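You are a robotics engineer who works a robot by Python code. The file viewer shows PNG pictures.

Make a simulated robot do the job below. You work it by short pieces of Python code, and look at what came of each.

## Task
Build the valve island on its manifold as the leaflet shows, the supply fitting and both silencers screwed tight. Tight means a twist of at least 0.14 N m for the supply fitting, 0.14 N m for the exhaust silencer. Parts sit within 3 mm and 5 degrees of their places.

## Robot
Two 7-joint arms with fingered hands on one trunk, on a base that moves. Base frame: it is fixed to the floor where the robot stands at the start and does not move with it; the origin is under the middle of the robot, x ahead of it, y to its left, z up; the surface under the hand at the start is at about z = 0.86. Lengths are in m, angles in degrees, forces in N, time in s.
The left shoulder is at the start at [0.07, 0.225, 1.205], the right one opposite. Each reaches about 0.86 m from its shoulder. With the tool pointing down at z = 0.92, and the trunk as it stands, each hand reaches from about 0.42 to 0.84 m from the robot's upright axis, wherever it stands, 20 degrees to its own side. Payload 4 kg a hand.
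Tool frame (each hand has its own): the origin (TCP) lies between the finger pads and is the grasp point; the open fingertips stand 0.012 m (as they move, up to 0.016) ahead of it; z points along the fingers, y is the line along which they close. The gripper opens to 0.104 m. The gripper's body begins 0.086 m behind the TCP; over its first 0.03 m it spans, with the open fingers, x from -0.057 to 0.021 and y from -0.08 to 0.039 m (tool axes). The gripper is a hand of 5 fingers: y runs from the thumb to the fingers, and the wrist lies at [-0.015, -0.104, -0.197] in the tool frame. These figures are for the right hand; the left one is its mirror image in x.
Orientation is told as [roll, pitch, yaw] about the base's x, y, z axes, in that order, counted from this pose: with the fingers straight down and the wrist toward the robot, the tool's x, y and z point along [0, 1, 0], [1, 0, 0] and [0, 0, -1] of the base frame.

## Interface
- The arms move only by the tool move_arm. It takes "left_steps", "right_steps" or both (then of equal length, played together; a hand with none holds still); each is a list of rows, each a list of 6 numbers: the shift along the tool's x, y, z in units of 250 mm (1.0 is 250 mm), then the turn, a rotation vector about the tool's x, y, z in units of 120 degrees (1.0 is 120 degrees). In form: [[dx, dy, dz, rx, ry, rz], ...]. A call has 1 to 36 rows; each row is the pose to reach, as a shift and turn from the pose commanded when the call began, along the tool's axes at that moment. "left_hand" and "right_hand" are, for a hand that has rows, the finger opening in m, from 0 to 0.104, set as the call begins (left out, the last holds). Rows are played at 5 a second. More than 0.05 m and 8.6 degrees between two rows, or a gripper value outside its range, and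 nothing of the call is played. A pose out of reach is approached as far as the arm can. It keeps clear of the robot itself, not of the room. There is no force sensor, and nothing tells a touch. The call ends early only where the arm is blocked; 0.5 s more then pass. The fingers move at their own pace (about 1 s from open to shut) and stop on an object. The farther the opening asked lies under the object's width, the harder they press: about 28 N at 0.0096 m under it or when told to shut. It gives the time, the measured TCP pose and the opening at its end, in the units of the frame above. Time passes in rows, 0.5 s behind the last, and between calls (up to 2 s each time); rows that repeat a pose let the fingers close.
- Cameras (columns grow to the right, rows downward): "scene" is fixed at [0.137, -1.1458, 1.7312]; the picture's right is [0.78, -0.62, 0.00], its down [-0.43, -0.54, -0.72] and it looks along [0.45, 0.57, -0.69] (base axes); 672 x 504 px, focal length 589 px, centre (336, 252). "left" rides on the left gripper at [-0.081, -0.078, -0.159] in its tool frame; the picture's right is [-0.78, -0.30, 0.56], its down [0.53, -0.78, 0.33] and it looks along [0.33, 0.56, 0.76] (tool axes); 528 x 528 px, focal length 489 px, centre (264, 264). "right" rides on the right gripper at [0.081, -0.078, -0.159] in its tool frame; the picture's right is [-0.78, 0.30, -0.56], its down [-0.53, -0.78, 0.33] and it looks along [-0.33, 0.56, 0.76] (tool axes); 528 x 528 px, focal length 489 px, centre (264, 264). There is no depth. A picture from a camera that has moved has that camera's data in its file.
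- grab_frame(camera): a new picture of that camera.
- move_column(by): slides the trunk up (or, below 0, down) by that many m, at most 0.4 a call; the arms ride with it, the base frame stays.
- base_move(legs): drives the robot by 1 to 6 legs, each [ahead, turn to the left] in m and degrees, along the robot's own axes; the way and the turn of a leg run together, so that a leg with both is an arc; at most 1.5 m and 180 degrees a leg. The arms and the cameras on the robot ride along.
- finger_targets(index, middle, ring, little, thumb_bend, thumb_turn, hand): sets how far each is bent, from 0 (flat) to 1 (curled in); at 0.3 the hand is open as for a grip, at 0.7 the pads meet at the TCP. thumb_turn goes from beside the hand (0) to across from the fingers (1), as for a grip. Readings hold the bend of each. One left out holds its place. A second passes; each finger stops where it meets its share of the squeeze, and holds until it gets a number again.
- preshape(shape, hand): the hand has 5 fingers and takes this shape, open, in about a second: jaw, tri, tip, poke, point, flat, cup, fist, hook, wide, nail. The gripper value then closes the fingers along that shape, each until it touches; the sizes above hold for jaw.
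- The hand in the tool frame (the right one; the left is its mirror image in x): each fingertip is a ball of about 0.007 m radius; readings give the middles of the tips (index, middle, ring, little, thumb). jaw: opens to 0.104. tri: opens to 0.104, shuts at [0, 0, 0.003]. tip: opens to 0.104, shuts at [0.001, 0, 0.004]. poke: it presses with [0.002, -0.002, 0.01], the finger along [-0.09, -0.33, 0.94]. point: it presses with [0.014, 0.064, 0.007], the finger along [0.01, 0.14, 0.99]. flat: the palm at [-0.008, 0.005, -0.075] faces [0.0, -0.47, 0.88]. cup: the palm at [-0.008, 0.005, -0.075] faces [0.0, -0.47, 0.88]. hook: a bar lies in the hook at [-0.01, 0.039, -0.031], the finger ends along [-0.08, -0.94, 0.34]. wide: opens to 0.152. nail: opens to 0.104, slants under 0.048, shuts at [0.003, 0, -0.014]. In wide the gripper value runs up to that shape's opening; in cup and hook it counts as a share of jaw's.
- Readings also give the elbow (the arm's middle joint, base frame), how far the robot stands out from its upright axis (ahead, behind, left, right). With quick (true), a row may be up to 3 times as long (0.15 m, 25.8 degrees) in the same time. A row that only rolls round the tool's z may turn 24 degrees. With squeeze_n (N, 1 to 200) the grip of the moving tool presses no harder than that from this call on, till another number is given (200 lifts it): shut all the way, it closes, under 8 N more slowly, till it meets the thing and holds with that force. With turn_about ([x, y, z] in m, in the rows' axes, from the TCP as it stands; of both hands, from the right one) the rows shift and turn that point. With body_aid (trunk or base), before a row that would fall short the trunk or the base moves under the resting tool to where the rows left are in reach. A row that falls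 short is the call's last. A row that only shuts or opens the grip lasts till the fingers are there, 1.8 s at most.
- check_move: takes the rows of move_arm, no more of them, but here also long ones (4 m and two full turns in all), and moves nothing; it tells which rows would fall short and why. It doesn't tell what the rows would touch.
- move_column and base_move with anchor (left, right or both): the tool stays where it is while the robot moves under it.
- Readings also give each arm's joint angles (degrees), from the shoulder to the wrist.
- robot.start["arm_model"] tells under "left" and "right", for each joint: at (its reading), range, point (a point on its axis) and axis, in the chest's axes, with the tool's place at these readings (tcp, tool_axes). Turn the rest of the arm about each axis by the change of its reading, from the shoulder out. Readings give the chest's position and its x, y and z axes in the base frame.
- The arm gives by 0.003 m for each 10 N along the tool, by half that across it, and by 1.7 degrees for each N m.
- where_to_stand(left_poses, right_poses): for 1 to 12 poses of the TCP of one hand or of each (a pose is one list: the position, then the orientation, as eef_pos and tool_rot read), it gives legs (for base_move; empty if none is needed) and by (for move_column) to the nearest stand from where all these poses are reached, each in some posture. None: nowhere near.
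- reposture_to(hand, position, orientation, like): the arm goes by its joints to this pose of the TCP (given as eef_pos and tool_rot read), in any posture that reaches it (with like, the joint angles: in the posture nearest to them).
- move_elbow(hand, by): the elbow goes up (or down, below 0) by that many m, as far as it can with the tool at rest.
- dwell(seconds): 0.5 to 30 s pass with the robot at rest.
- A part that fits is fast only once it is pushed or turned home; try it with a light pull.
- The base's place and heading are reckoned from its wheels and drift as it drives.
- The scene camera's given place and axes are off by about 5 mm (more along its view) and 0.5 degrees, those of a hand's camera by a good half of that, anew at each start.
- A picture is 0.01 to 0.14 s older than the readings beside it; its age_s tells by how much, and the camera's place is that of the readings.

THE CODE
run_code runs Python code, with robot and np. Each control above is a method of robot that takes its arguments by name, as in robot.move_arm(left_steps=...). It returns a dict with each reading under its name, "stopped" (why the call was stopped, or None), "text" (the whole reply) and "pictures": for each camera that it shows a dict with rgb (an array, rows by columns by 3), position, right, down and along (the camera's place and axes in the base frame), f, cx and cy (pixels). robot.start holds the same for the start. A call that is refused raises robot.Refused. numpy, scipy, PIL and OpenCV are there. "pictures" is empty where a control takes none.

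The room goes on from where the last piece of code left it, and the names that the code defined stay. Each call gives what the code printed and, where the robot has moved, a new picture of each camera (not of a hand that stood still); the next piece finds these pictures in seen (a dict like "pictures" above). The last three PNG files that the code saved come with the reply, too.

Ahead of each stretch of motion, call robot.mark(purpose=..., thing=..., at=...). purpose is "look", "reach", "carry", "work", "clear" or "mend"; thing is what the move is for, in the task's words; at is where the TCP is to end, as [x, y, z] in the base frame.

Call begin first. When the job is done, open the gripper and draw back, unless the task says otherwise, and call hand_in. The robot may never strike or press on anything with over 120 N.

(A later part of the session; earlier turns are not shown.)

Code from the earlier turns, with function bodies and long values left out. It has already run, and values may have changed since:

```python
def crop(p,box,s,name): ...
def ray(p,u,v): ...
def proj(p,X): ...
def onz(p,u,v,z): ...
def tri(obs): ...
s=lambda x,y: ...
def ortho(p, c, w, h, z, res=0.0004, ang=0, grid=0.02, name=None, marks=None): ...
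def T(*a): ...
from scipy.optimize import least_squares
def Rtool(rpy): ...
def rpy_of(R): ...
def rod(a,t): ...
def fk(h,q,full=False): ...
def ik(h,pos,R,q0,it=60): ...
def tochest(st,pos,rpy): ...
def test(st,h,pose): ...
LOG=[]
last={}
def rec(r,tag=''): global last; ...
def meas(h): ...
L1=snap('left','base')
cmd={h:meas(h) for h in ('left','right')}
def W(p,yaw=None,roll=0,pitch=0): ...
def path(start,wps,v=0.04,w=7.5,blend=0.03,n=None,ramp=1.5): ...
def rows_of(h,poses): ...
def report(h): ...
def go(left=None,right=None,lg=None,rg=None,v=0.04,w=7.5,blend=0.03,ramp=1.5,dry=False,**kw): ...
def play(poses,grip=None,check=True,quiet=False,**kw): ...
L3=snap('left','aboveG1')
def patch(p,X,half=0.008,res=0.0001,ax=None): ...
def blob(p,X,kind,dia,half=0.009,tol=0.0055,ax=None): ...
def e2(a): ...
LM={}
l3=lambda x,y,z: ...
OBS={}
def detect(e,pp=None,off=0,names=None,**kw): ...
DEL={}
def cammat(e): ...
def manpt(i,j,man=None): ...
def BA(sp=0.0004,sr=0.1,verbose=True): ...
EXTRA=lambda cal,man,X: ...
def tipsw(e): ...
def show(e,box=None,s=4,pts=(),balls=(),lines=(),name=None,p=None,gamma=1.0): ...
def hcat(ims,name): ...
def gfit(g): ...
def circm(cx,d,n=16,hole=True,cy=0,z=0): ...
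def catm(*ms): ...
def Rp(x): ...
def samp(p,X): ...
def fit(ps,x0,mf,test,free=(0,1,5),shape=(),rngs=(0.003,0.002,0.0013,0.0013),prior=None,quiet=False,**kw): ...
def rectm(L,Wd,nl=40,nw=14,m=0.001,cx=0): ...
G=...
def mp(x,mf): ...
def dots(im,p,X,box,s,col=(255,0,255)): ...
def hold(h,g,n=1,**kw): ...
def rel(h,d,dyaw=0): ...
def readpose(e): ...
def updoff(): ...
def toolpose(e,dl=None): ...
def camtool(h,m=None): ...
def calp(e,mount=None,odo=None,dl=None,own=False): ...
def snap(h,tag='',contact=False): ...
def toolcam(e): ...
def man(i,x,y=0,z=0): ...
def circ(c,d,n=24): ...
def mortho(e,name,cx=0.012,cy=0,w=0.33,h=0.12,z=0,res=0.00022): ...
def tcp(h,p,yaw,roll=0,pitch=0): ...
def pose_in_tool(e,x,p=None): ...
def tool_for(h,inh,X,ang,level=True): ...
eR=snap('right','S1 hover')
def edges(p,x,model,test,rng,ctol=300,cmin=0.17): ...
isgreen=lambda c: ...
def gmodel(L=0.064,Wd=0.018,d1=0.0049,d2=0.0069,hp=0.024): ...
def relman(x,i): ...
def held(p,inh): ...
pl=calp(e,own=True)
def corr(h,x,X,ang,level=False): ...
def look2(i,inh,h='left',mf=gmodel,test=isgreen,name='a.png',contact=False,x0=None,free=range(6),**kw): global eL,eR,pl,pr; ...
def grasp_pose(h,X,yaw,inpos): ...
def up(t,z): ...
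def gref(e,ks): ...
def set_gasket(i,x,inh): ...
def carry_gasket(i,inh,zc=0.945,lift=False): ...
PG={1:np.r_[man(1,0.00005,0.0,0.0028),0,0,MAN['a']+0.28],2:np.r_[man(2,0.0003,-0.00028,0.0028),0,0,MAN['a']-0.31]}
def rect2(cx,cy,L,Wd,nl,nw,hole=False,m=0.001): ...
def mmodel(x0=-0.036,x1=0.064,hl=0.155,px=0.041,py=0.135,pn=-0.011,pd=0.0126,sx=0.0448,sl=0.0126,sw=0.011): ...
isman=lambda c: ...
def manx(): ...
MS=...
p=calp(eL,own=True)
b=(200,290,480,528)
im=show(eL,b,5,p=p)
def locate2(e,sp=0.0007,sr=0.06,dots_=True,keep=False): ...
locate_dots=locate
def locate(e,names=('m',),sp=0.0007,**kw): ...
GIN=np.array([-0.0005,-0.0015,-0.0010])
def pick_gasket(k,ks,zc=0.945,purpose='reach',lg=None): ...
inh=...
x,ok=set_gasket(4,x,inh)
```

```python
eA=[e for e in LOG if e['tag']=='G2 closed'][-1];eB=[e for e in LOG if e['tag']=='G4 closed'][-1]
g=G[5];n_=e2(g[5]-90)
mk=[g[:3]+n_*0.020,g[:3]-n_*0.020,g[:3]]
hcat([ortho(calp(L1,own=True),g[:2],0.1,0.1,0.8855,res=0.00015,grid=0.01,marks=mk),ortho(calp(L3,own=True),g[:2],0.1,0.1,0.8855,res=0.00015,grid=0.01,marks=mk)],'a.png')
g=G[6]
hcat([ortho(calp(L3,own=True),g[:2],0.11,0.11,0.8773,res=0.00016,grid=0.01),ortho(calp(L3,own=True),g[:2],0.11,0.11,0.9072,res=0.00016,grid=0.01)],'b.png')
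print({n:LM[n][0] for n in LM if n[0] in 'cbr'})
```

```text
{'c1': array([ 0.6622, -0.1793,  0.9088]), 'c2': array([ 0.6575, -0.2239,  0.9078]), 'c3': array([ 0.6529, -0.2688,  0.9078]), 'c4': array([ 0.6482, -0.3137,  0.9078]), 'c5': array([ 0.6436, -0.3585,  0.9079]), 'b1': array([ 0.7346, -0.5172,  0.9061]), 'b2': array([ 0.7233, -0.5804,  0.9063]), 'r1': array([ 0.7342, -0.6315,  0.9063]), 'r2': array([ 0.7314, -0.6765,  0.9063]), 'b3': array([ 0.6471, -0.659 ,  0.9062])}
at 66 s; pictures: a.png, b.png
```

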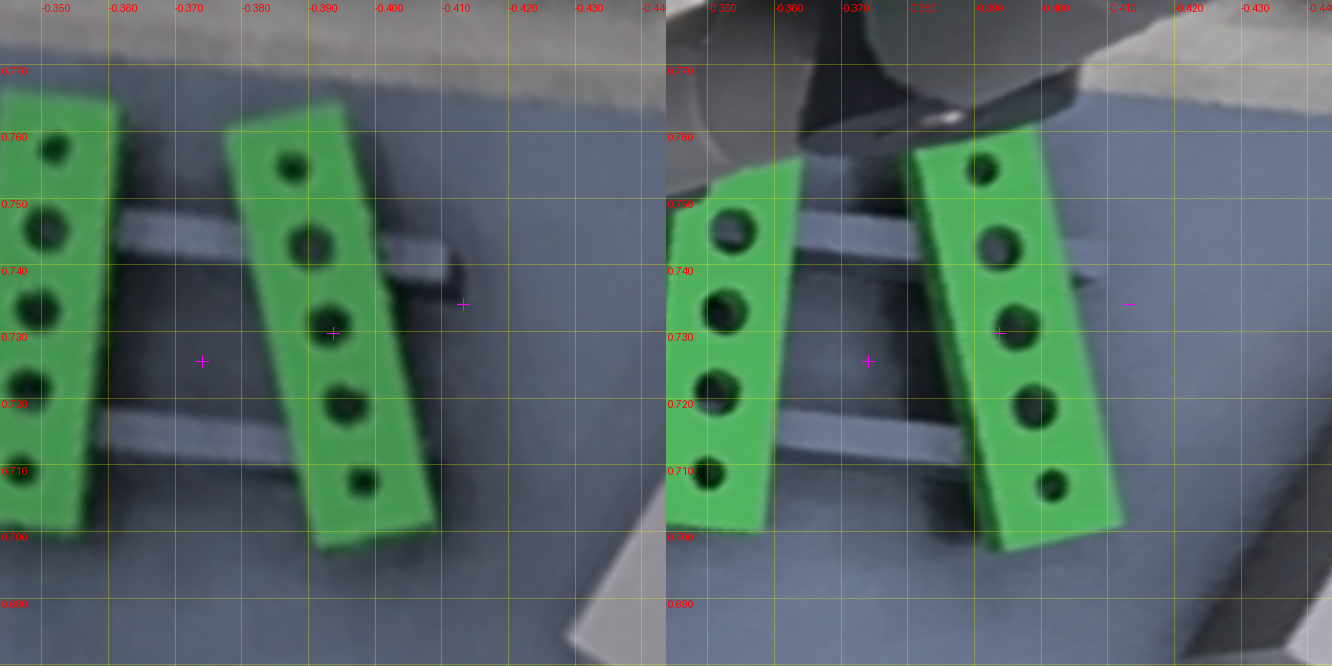

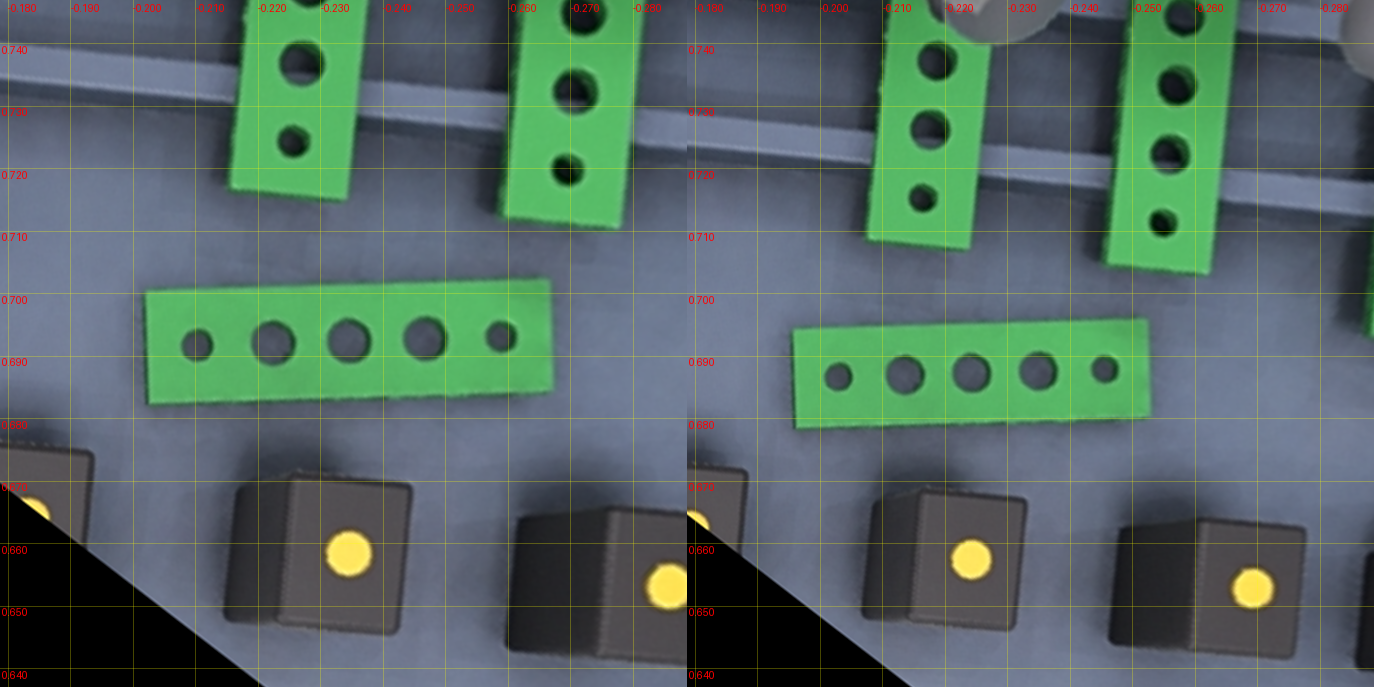

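```python
g=G[5];t=grasp_pose('left',g[:3],g[5]-90-6,[0.0018,-0.0010,-0.0010])
robot.mark(purpose='reach',thing='gasket',at=list(map(float,t[0])))
go(left=[up(cmd['left'],0.945),up(t,0.945),up(t,0.905),t],v=0.035,blend=0.025)
print(last['left_fingertips'][0],last['left_fingertips'][4])
hold('left',0,n=4,squeeze_n=6)
e=snap('left','G5 closed');p=locate(e,('c','b','r'));print('true-cmd',p['tp']-e['cp'])
x=fit(p,g,gmodel,isgreen,free=(0,1,5),rngs=(0.004,0.003,0.002,0.0013));inh=pose_in_tool(e,x,p);print('in hand',inh[0],last['left_fingertips'][0],last['left_fingertips'][4])
box=(200,260,380,440);dots(show(e,box,4.5,p=p),p,mp(x,gmodel),box,4.5).save('b.png')
```

```text
left t 68.4 pos [ 0.7293 -0.3953  0.8857] [-0.2, 0.2, -83.6] dev mm [ 0.8  0.4 -0.5] deg [ 0.18  0.22 -0.15] gap 0.0245 q [ 71.  28. -96.  66. 113. -43. -56.]
[0.0001, 0.0184, 0.0041] [-0.0004, -0.0196, 0.0033]
left t 69.9 pos [ 0.7283 -0.3948  0.8874] [-0.2, 0.2, -83.5] dev mm [-0.2  0.9  1.2] deg [ 0.18  0.22 -0.05] gap 0.0139 q [ 71.  29. -97.  66. 112. -43. -56.]
loc left 2 med 0.05 max 0.05 [ 0.07  0.76 -0.07 -0.02  0.   -0.01]
true-cmd [-0.0003  0.0018  0.0008]
fit [ 728.76 -392.49  888.04] [0.   0.   9.17] n 126 med 0.18 inl 0.93 
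in hand [ 0.0007 -0.0013 -0.001 ] [-0.0008, 0.013, 0.0047] [0.0002, -0.0166, 0.0031]
at 70 s; pictures: scene, left, b.png
```

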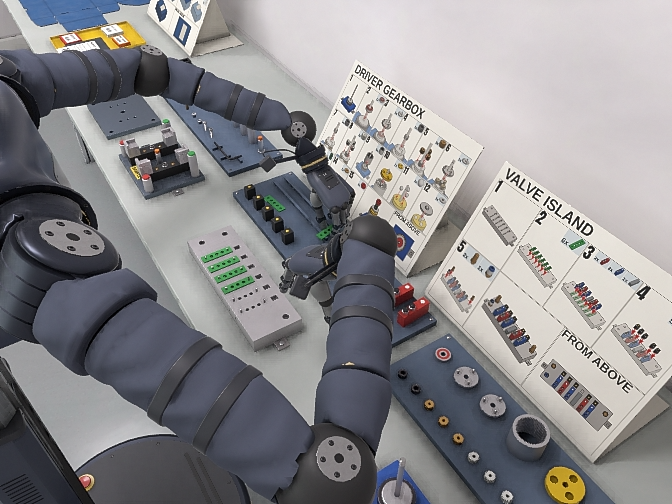

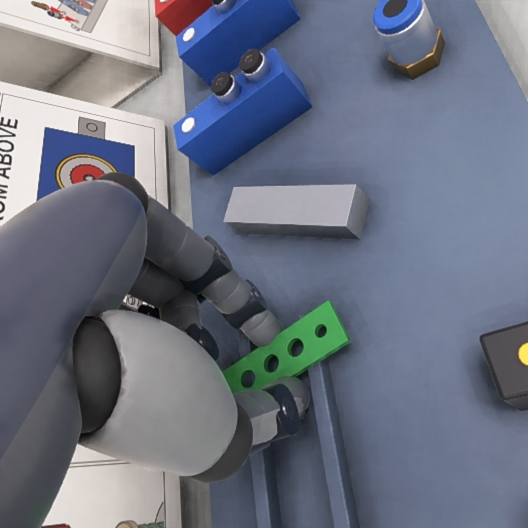

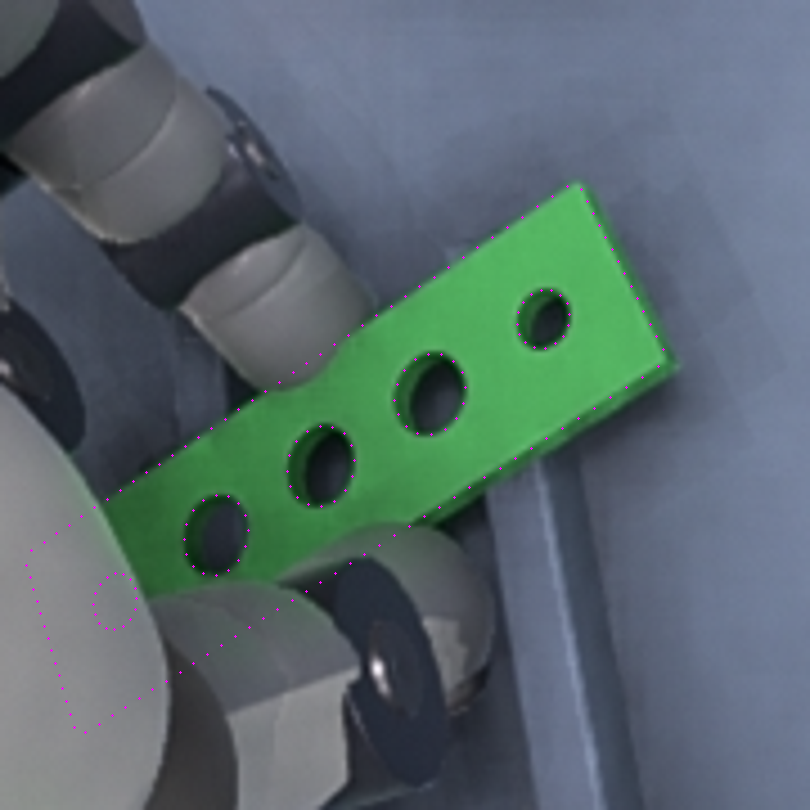

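```python
x=carry_gasket(5,inh);inh=pose_in_tool(eL,x,pl);print(inh[0])
```

```text
left t 72.7 pos [ 0.4806 -0.4519  0.9096] [-0.3, -0.1, -98.8] dev mm [0.2 2.3 0.3] deg [-0.05  0.31 -0.23] gap 0.013 q [  78.   34. -114.  116.   72.  -31.   -8.]
loc2 left 44 med 0.40 1 [-0.6  -0.05  0.31 -0.01 -0.02  0.09]
loc2 right 127 med 0.10 3 [-0.    0.74 -0.54 -0.01 -0.02 -0.08]
fit [ 480.35 -451.87  911.5 ] [ 2.57  0.4  -6.06] n 220 med 0.18 inl 0.83 
rel [-0.6   0.17 16.38  2.57  0.4  -0.17]
[ 0.0007 -0.0012 -0.001 ]
at 73 s; pictures: scene, left, a.png
```

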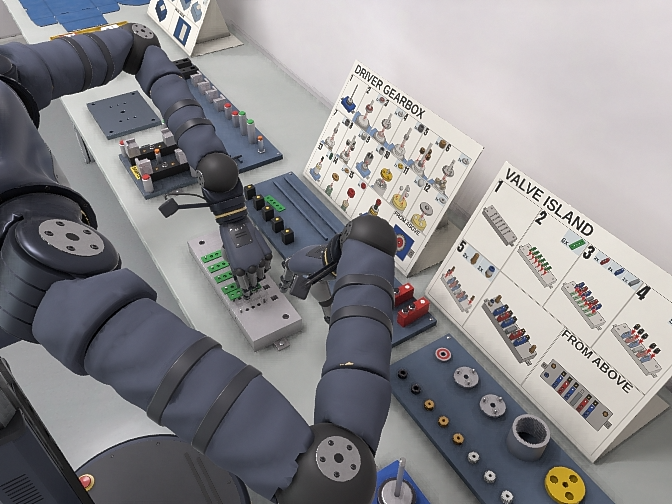

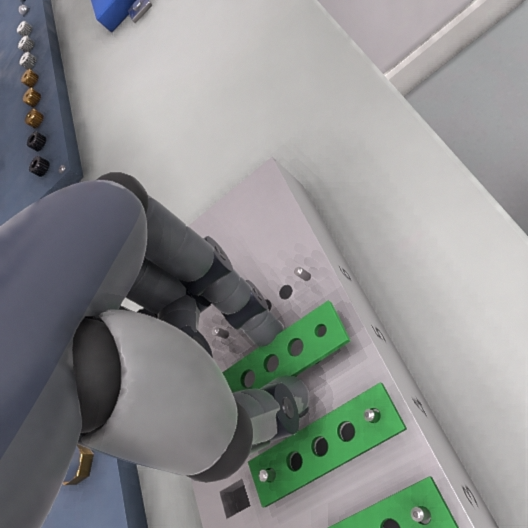

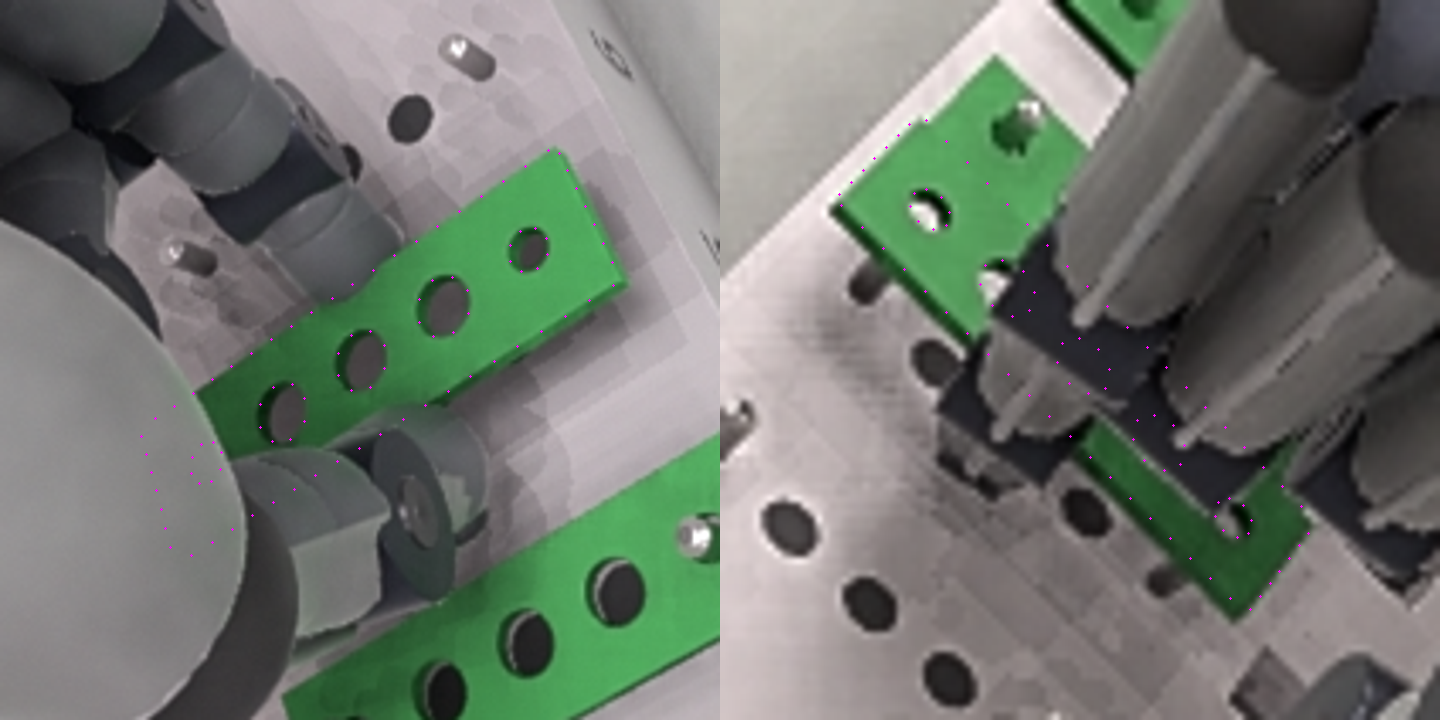

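```python
x,ok=set_gasket(5,x,inh)
if ok: PG[5]=x
```

```text
left t 73.8 pos [ 0.4807 -0.453   0.9045] [-0.3, -0.1, -98.8] dev mm [-0.2  1.4  1.8] deg [-0.05  0.31 -0.4 ] gap 0.0151 q [  77.   34. -114.  115.   72.  -30.   -9.]
loc2 left 45 med 0.35 1 [-0.98 -0.87 -0.16 -0.01 -0.03  0.09]
loc2 right 131 med 0.09 2 [ 0.02  0.72 -0.67  0.03 -0.02 -0.08]
fit [ 480.85 -451.99  905.4 ] [ 0.03  0.91 -6.14] n 209 med 0.24 inl 0.81 
rel [-0.09  0.1  10.28  0.03  0.91 -0.25]
err 0.22388613177238112
left t 75.1 pos [ 0.4809 -0.4531  0.9045] [-0.3, -0.1, -98.8] dev mm [-0.   1.3  1.8] deg [-0.05  0.31 -0.4 ] gap 0.0233 q [  77.   34. -114.  115.   72.  -30.   -9.]
loc2 left 41 med 0.27 1 [-0.96 -0.81 -0.09 -0.01 -0.03  0.1 ]
loc2 right 134 med 0.08 3 [ 0.03  0.55 -0.8   0.04 -0.02 -0.09]
fit [ 480.46 -451.79  897.78] [ 0.87 -0.1  -5.95] n 237 med 0.17 inl 0.91 
rel [-0.5   0.26  2.66  0.87 -0.1  -0.06]
at 75 s; pictures: scene, left, c.png, a.png
```

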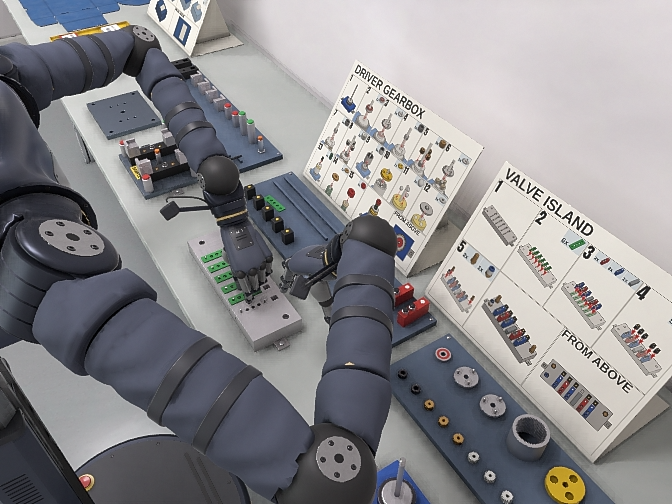

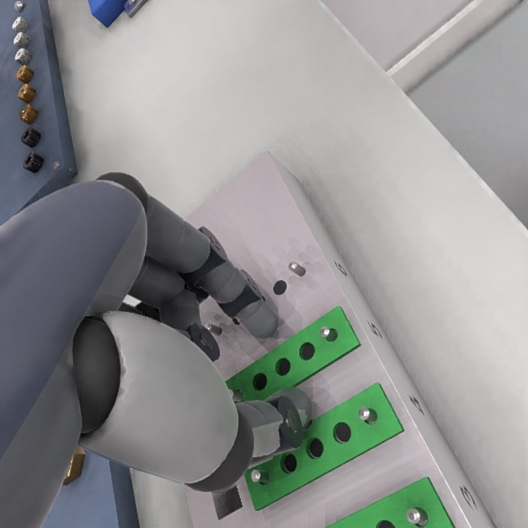

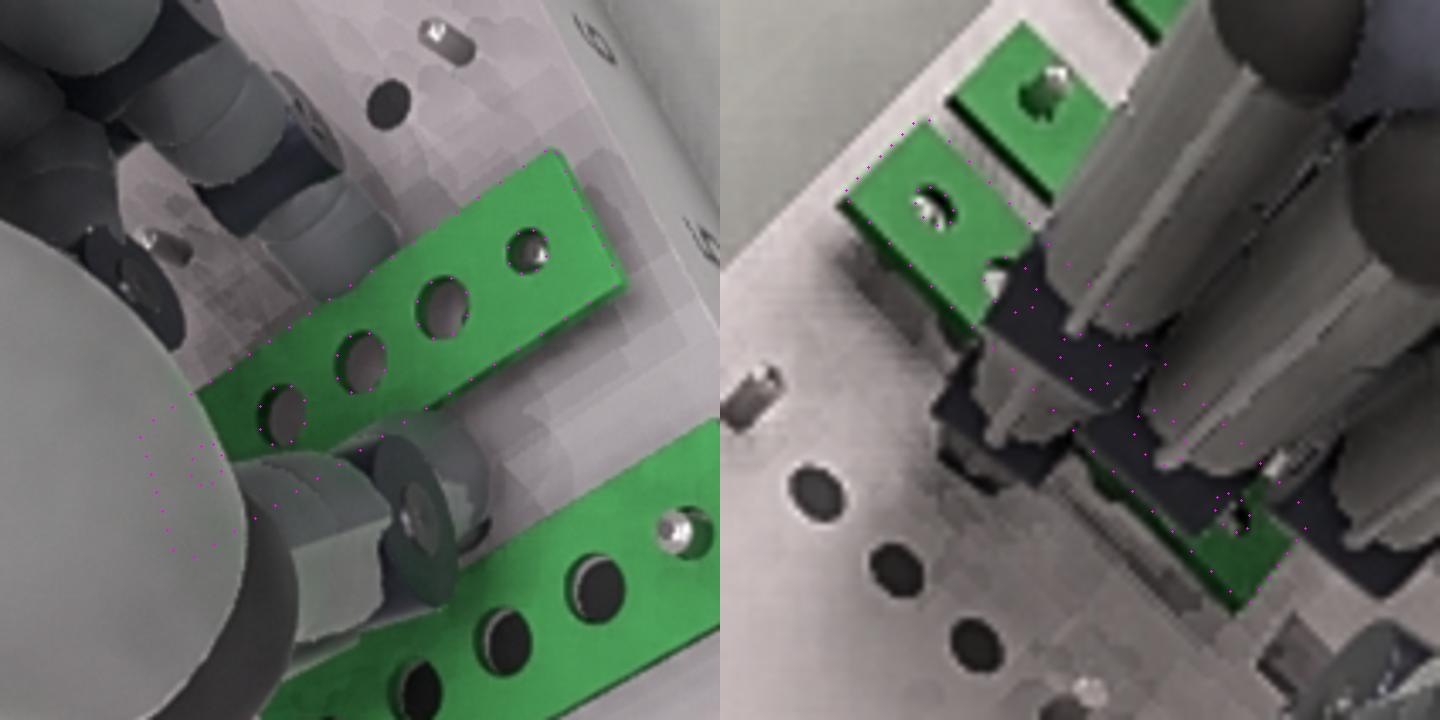

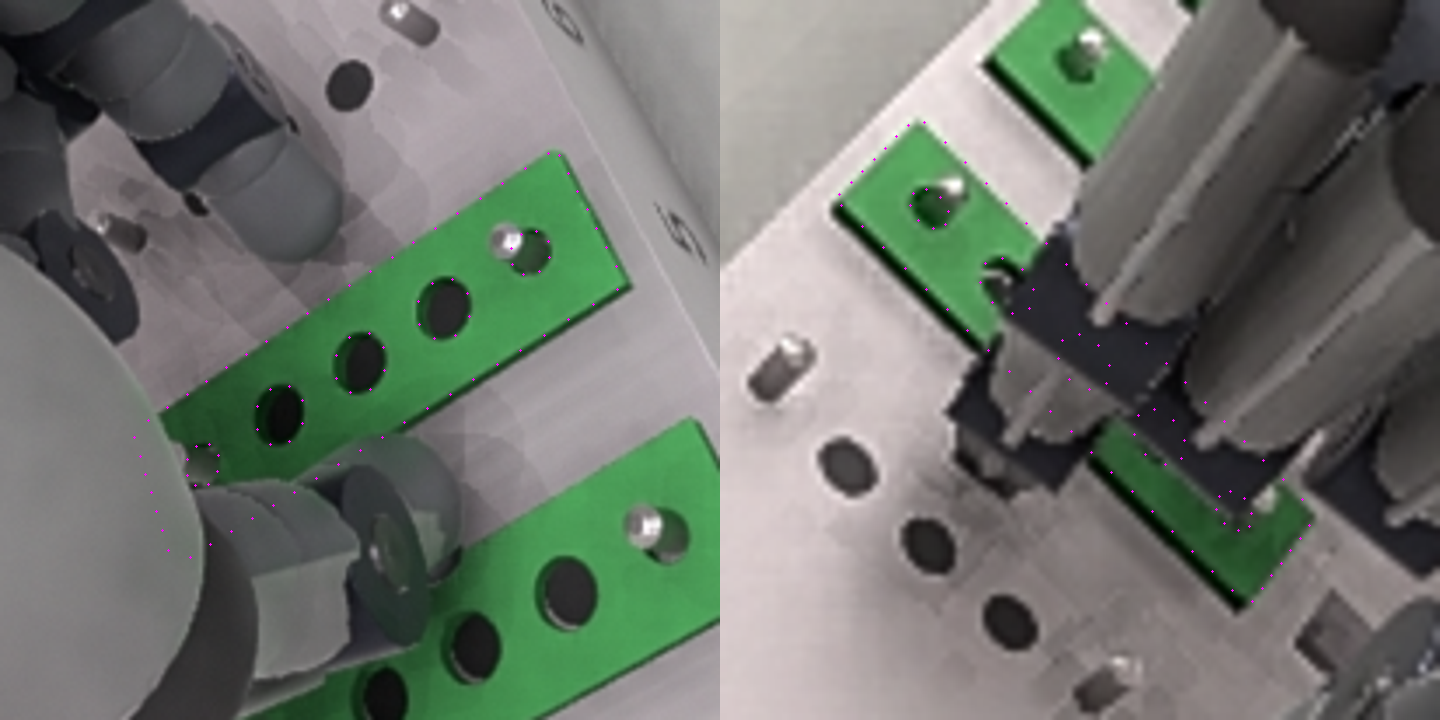

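```python
robot.mark(purpose='reach',thing='gasket',at=[0.692,-0.245,0.875])
go(left=[up(cmd['left'],0.935),W([0.50,-0.42,0.955],-60)],v=0.035,blend=0.02)
rec(robot.preshape(shape='nail',hand='left'));print(last['left_fingertips'])
go(left=[W([0.545,-0.365,0.95],-8)],lg=0.028)
print(last['left_fingertips'],last['left_bend'])
eL=snap('left','nail');eR=snap('right','nail');pl=locate(eL);pr=locate(eR)
u=proj(pr,pl['tp']);print(u)
b=(int(u[0])-70,max(0,int(u[1])-70),int(u[0])+70,int(u[1])+50)
show(eR,b,9,p=pr,balls=[(x_,0.007) for x_ in tipsw(pl)[[0,4]]],pts=[pl['tp']],name='a.png')
show(eL,(170,240,380,480),5,p=pl,balls=[(x_,0.007) for x_ in tipsw(pl)[[0,4]]],pts=[pl['tp']],name='b.png')
```

```text
left t 77.1 pos [ 0.4996 -0.4183  0.956 ] [-0.1, 0.0, -60.3] dev mm [-0.4  1.7  1. ] deg [-0.05  0.09 -0.3 ] gap 0.0247 q [ 68.  45. -99. 131.  36. -53.  45.]
[[0.0002, 0.0576, 0.0025], [0.0098, -0.0038, -0.0474], [0.0259, -0.0065, -0.0555], [0.0356, -0.0079, -0.062], [-0.0002, -0.057, 0.0021]]
left t 80.4 pos [ 0.5451 -0.3647  0.9527] [-0.2, -0.2, -7.8] dev mm [0.1 0.3 2.7] deg [-0.23 -0.17  0.2 ] gap 0.0285 q [ 57.  42. -90. 133.  20. -89.  89.]
[[-0.0021, 0.0206, -0.0135], [0.0093, -0.004, -0.0482], [0.0251, -0.0075, -0.0557], [0.0366, -0.0078, -0.0622], [-0.0019, -0.022, -0.015]] [0.71, 0.93, 0.95, 0.96, 0.5, 1.0]
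loc2 left 78 med 0.15 0 [-0.34  0.91  0.16 -0.    0.    0.02]
loc2 right 243 med 0.11 3 [ 0.09  0.57 -0.54  0.03 -0.03 -0.06]
[368.4534 124.9777]
at 80 s; pictures: scene, left, a.png, b.png
```

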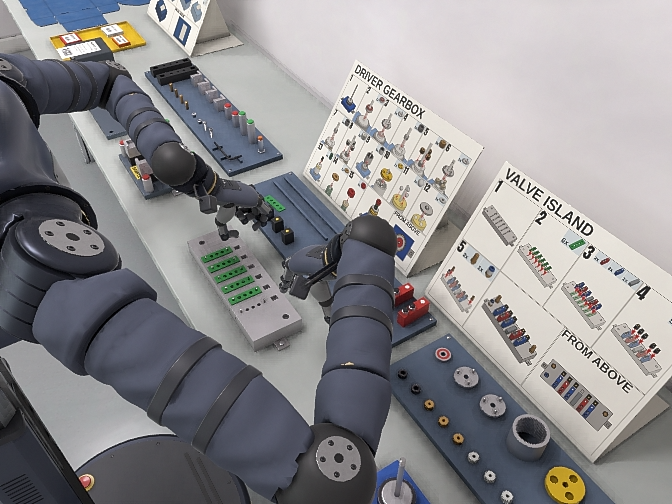

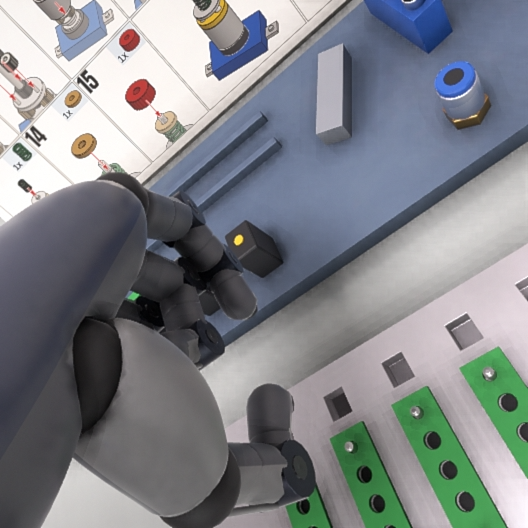

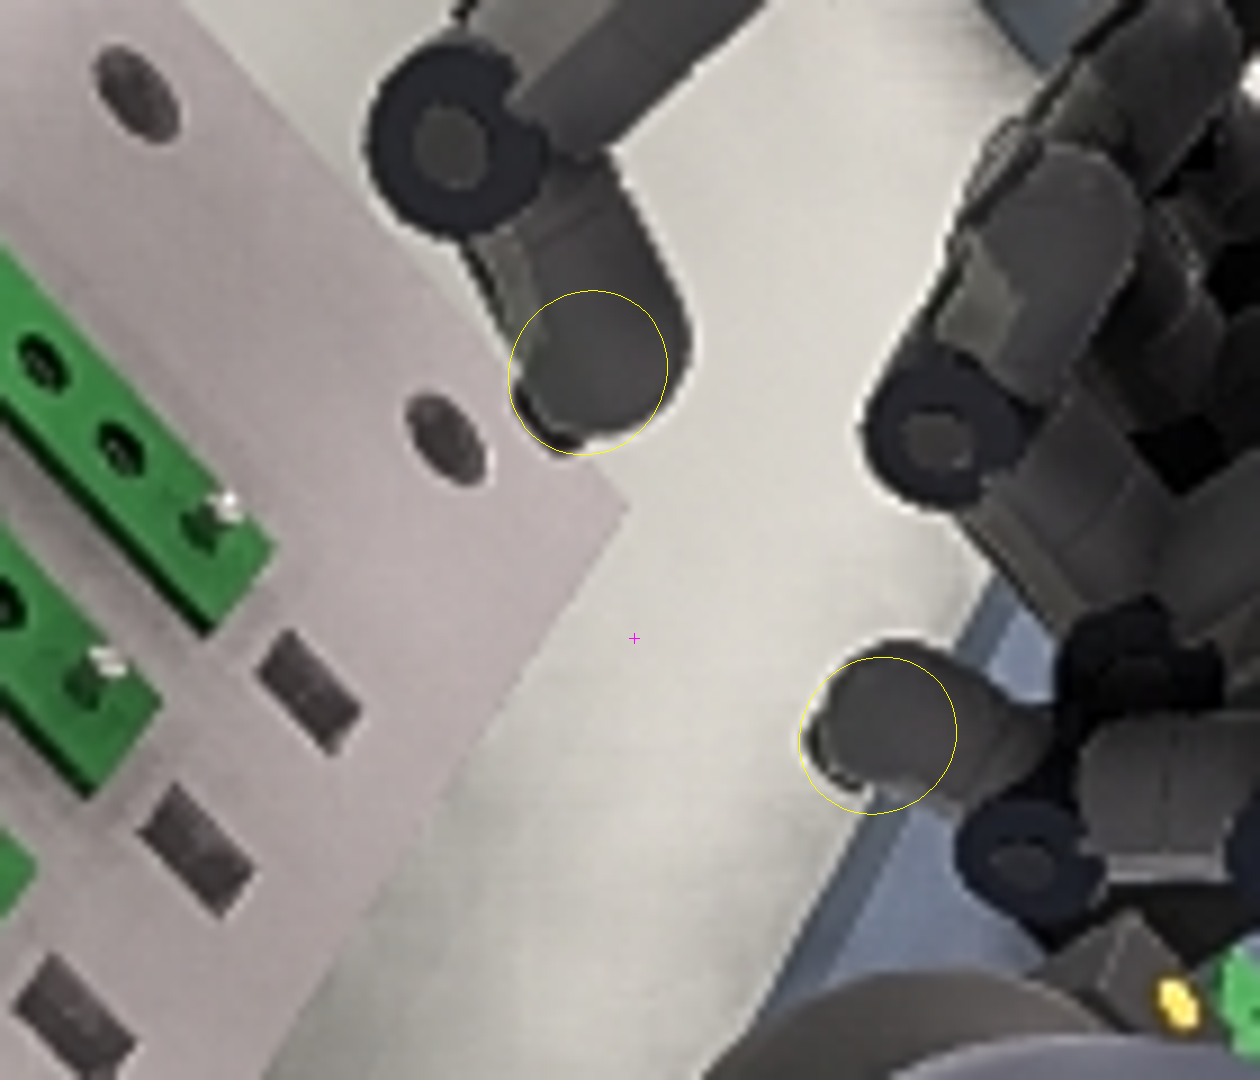

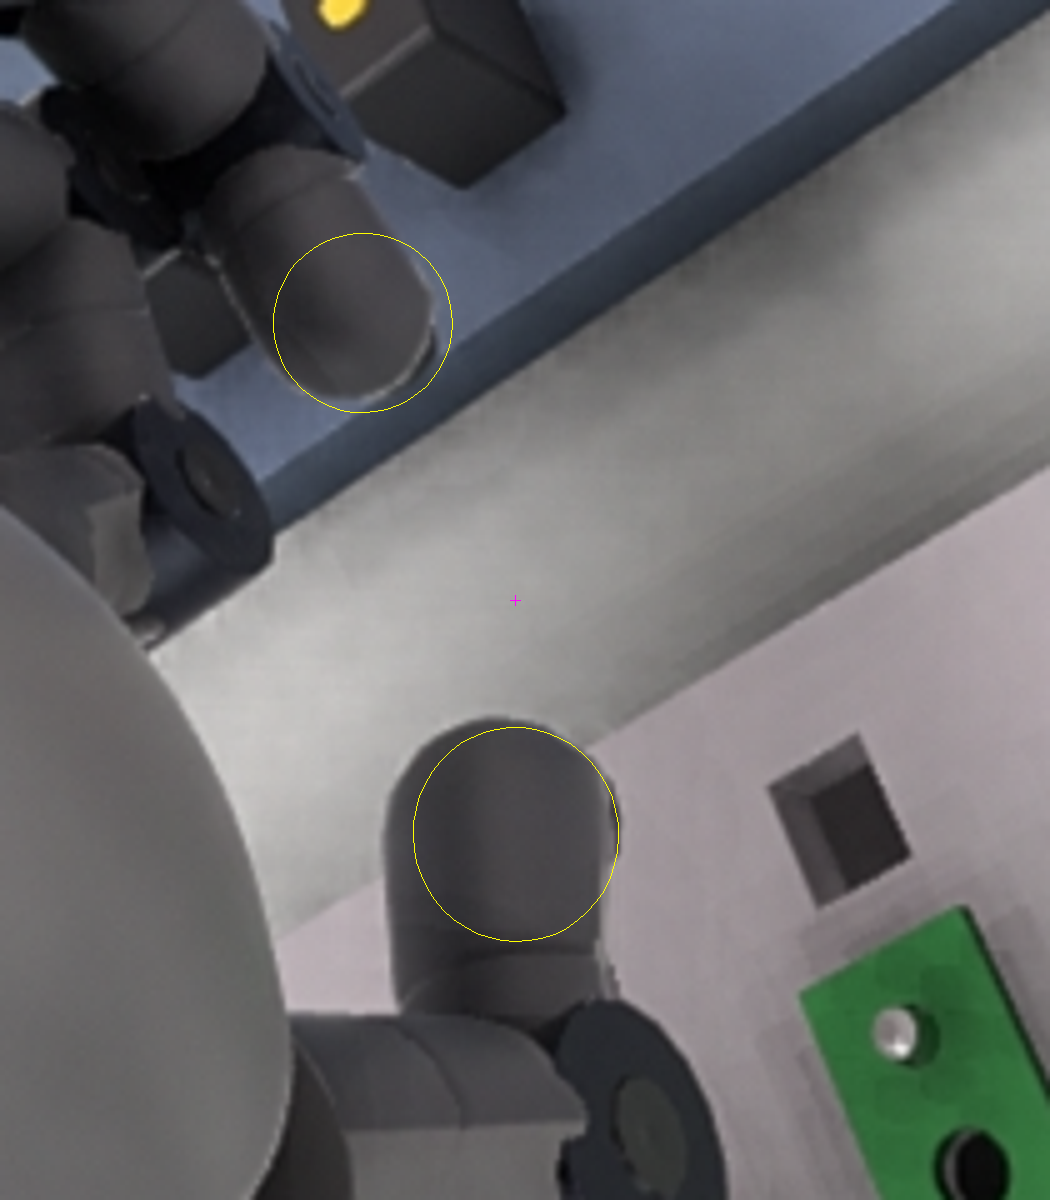

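```python
def tt(l,r_):
    X,er=tri([(pl,170+l[0]/5,240+l[1]/5),(pr,b[0]+r_[0]/9,b[1]+r_[1]/9)]);return np.round(pl['tR'].T@(X-pl['tp'])*1e3,1),er
print('thumb IP',tt((652,1135),(452,148)));print('index DIP',tt((315,85),(1020,858)));print('middle DIP',tt((205,480),(938,436)))
def ontool(r_,xx):
    o,d=ray(pr,b[0]+r_[0]/9,b[1]+r_[1]/9);o=pl['tR'].T@(o-pl['tp']);d=pl['tR'].T@d;return np.round((o+d*(xx-o[0])/d[0])*1e3,1)
for n,r_ in dict(thumbnail=(565,455),thumbnail2=(520,410),idxnail=(803,740),idxnail2=(850,793),thumbpad=(690,350),idxpad=(880,642)).items(): print(n,ontool(r_,-0.002))
print(b)
crop(eR,(270,0,480,200),6,'a.png')
```

```text
thumb IP (array([ -8.8, -45.2, -23. ]), [array([-0. , -0.1]), array([-0., -0.])])
index DIP (array([ -8.8,  36.3, -20.6]), [array([1.1, 1. ]), array([0.7, 0.1])])
middle DIP (array([  1.7,   2.7, -34.6]), [array([0.7, 0.7]), array([0.4, 0.1])])
thumbnail [ -2.  -17.6  -8.1]
thumbnail2 [ -2.  -23.4  -7.7]
idxnail [-2.  16.9 -7.5]
idxnail2 [-2.  23.6 -7.6]
thumbpad [ -2.  -17.8 -23.9]
idxpad [ -2.   13.6 -19.6]
(298, 54, 438, 174)
at 80 s; pictures: a.png
```

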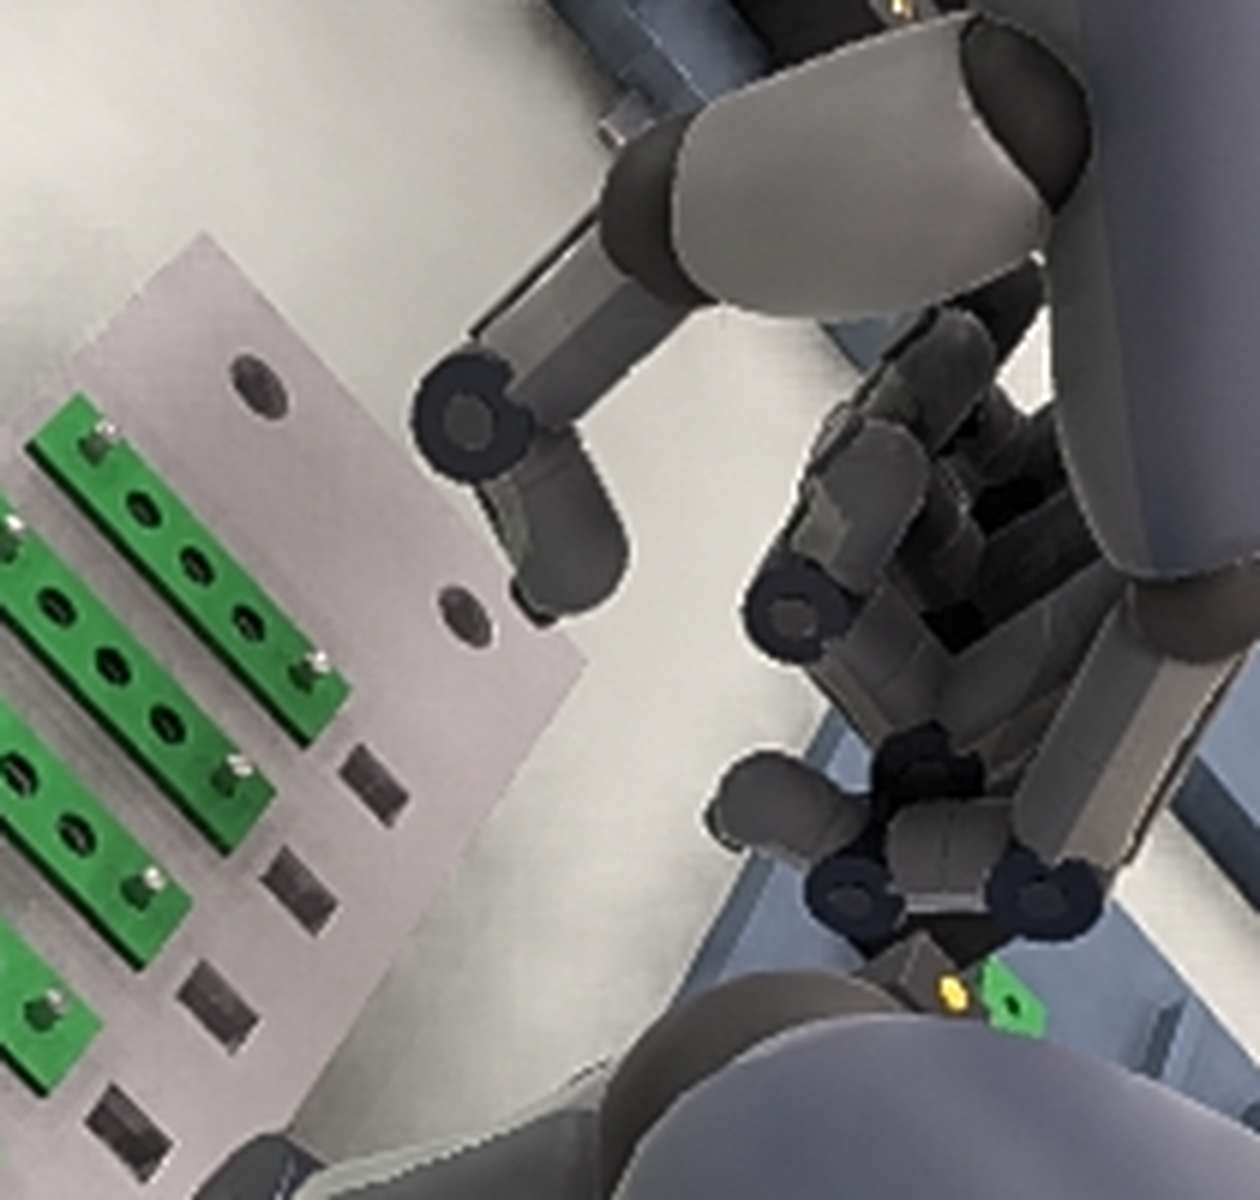

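```python
g=G[6];yaw=g[5]+90
t=tcp('left',[0.6922-0.0025,-0.2412,0.8690],yaw)
robot.mark(purpose='reach',thing='gasket',at=list(map(float,t[0])))
go(left=[up(t,0.935),up(t,0.905),up(t,0.878)],lg=0.022,v=0.03,blend=0.02)
print(last['left_fingertips'])
e=snap('left','G6 near');p=gref(e,(6,));print(p['tp']-e['cp'])
show(e,(130,200,460,528),3.8,p=p,lines=[mp(g,gmodel)[:108]],pts=[p['tp']+p['tR']@[-0.002,s_*0.0143,-0.0078] for s_ in (-1,1)],name='a.png',gamma=0.7)
crop(snap('scene'),(200,140,320,260),9,'b.png')
```

```text
left t 82.8 pos [ 0.6892 -0.2418  0.8788] [-0.2, 0.1, 1.2] dev mm [-0.9  0.3  0.8] deg [-0.2   0.09 -0.47] gap 0.0228 q [ 56.  52. -87. 104.  25. -60.  79.]
[[-0.0016, 0.0193, -0.0134], [0.0091, -0.0044, -0.0473], [0.0247, -0.0061, -0.0547], [0.0365, -0.0082, -0.0617], [-0.0012, -0.0192, -0.0152]]
[-0.0006  0.0022  0.0006]
at 83 s; pictures: scene, left, a.png, b.png
```

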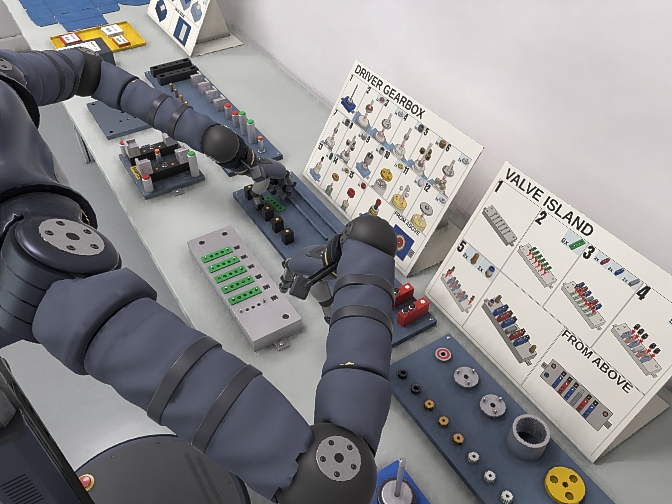

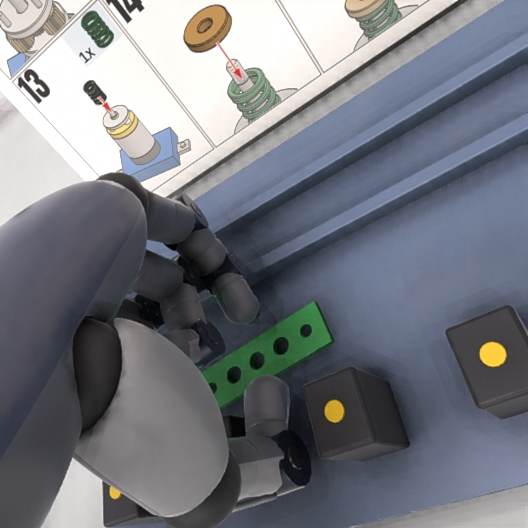

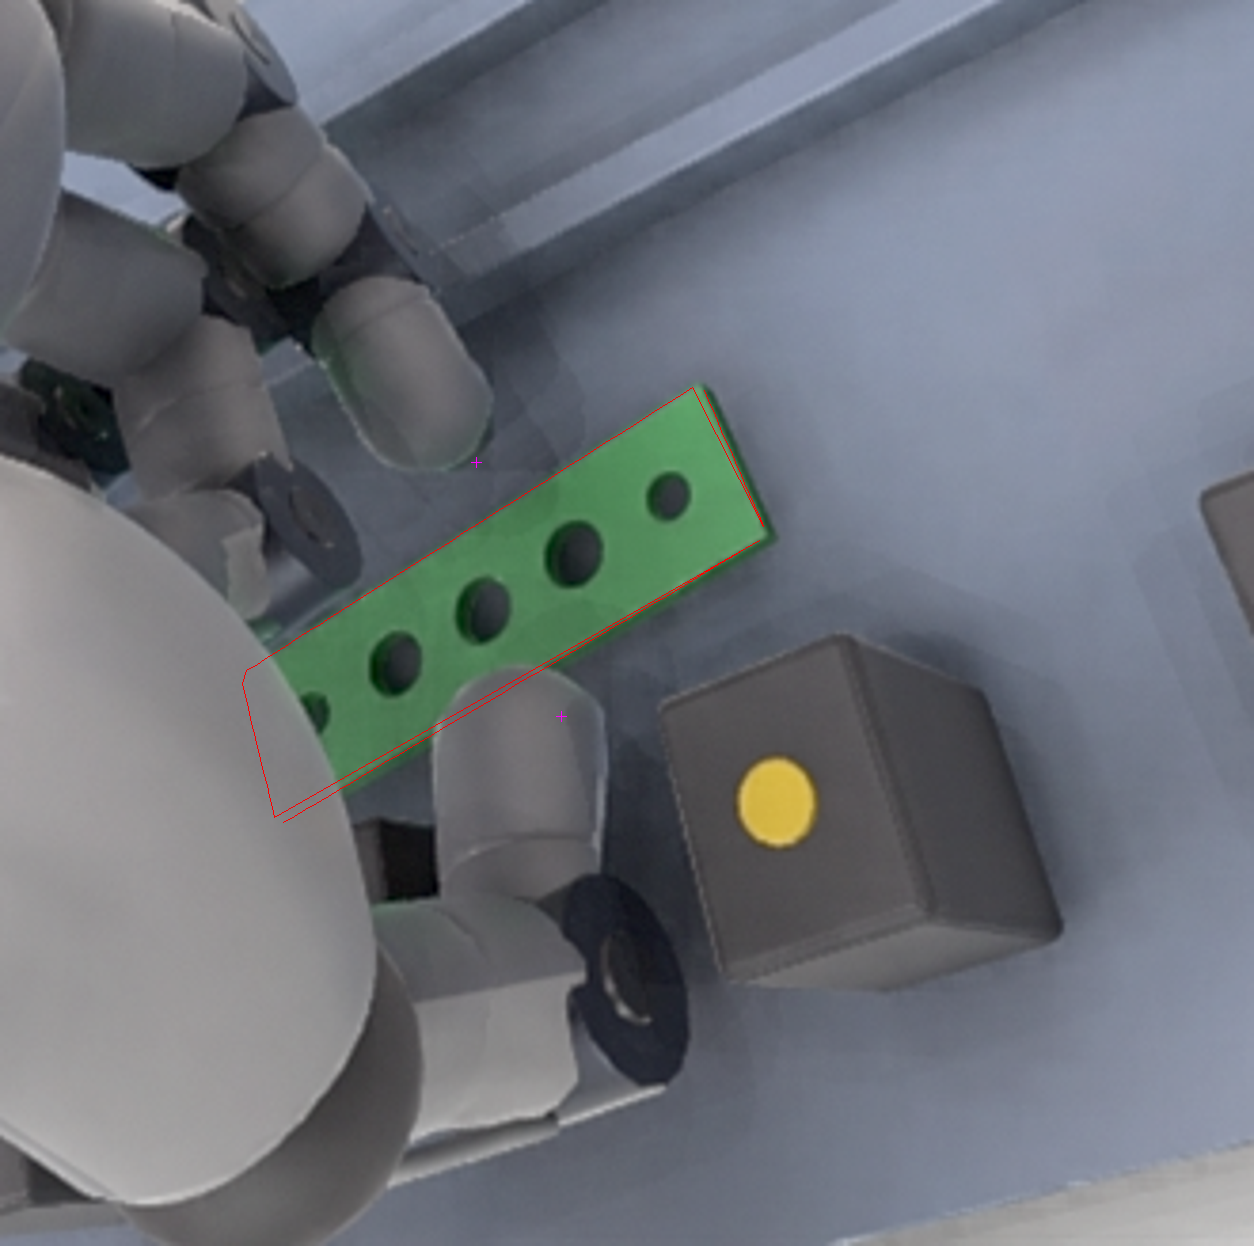

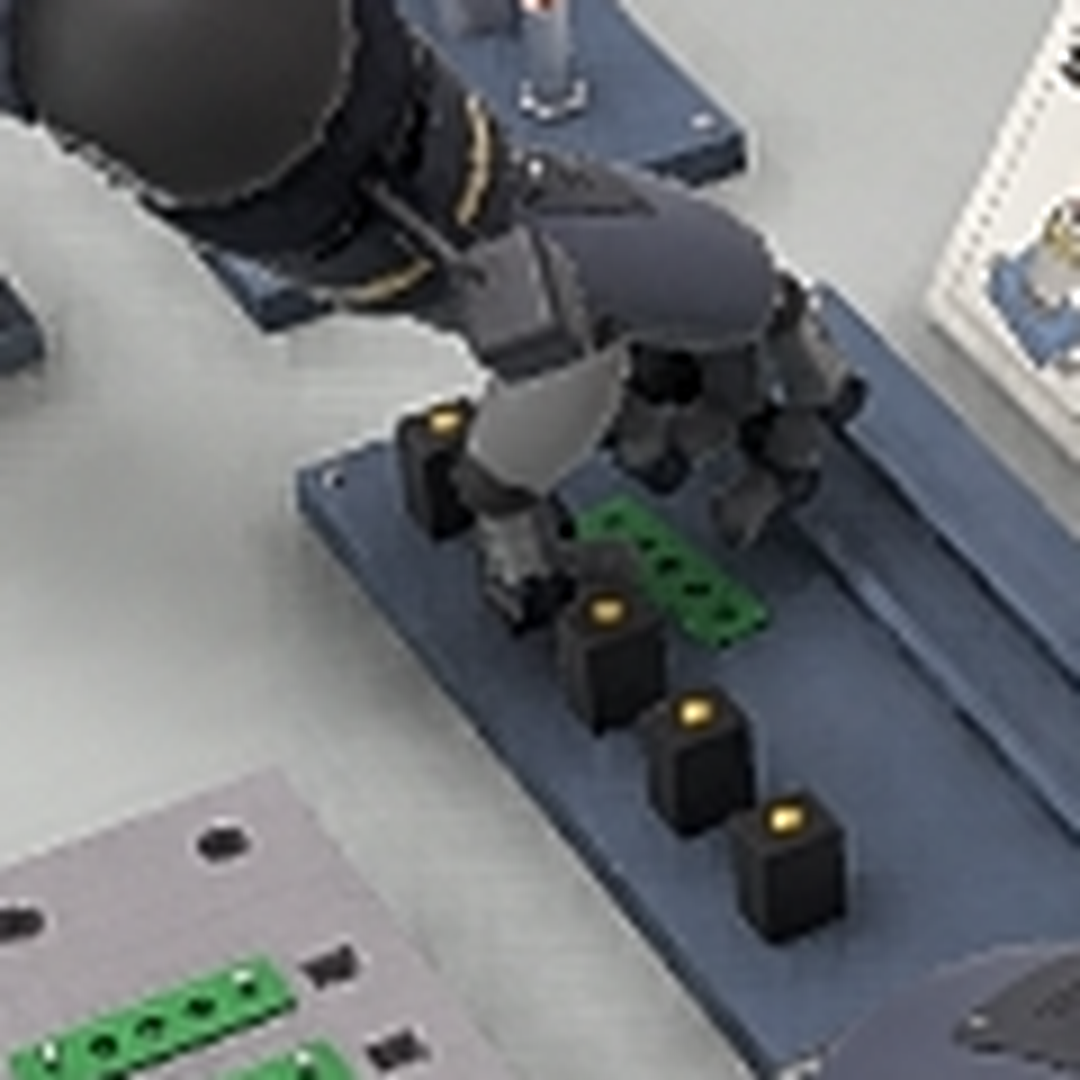

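```python
t=rel('left',[0,-0.0008,0]);t=up(t,0.8676)
play({'left':[up(t,0.872),t]})
e=snap('left','G6 down',True);p=gref(e,(6,));print(p['tp']-e['cp'],last['left_fingertips'])
im1=show(e,(170,240,400,500),3.2,p=p,gamma=0.7)
hold('left',0,n=4,squeeze_n=5)
e=snap('left','G6 closed',True);p=locate(e,('c',),sp=0.0015);print(p['tp']-e['cp'],last['left_fingertips'])
x=fit(p,g,gmodel,isgreen,free=(0,1,5),rngs=(0.005,0.003,0.002,0.0013));inh=pose_in_tool(e,x,p);print('in hand',inh[0])
bb=(170,240,400,500);hcat([im1,dots(show(e,bb,3.2,p=p,gamma=0.7),p,mp(x,gmodel),bb,3.2)],'a.png')
```

```text
left t 83.8 pos [ 0.6898 -0.2423  0.8707] [-0.1, -0.3, 1.4] dev mm [-0.3  0.6  3.1] deg [-0.09 -0.3  -0.27] gap 0.023 q [ 55.  51. -87. 103.  23. -59.  80.]
[0.     0.0025 0.0031] [[-0.0022, 0.0185, -0.0138], [0.0091, -0.0044, -0.0473], [0.0247, -0.0061, -0.0547], [0.0365, -0.0082, -0.0617], [-0.0012, -0.0192, -0.0152]]
left t 85.7 pos [ 0.6899 -0.2426  0.8694] [0.0, 0.0, 1.2] dev mm [-0.2  0.3  1.8] deg [ 0.    0.   -0.47] gap 0.0002 q [ 55.  51. -87. 103.  24. -59.  80.]
loc left 3 med 0.08 max 0.92 [-0.63  2.06 -0.23  0.06 -0.01 -0.03]
[-0.0006  0.0021  0.0018] [[-0.0051, 0.0028, -0.015], [0.0083, -0.0036, -0.053], [0.0251, -0.0072, -0.0612], [0.0365, -0.0065, -0.0655], [-0.003, -0.0091, -0.0154]]
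fit [ 697.39 -233.94  879.8 ] [  0.     0.   -89.28] n 20 med 0.27 inl 0.70 
in hand [ 0.0066  0.0081 -0.0104]
at 86 s; pictures: scene, left, a.png
```

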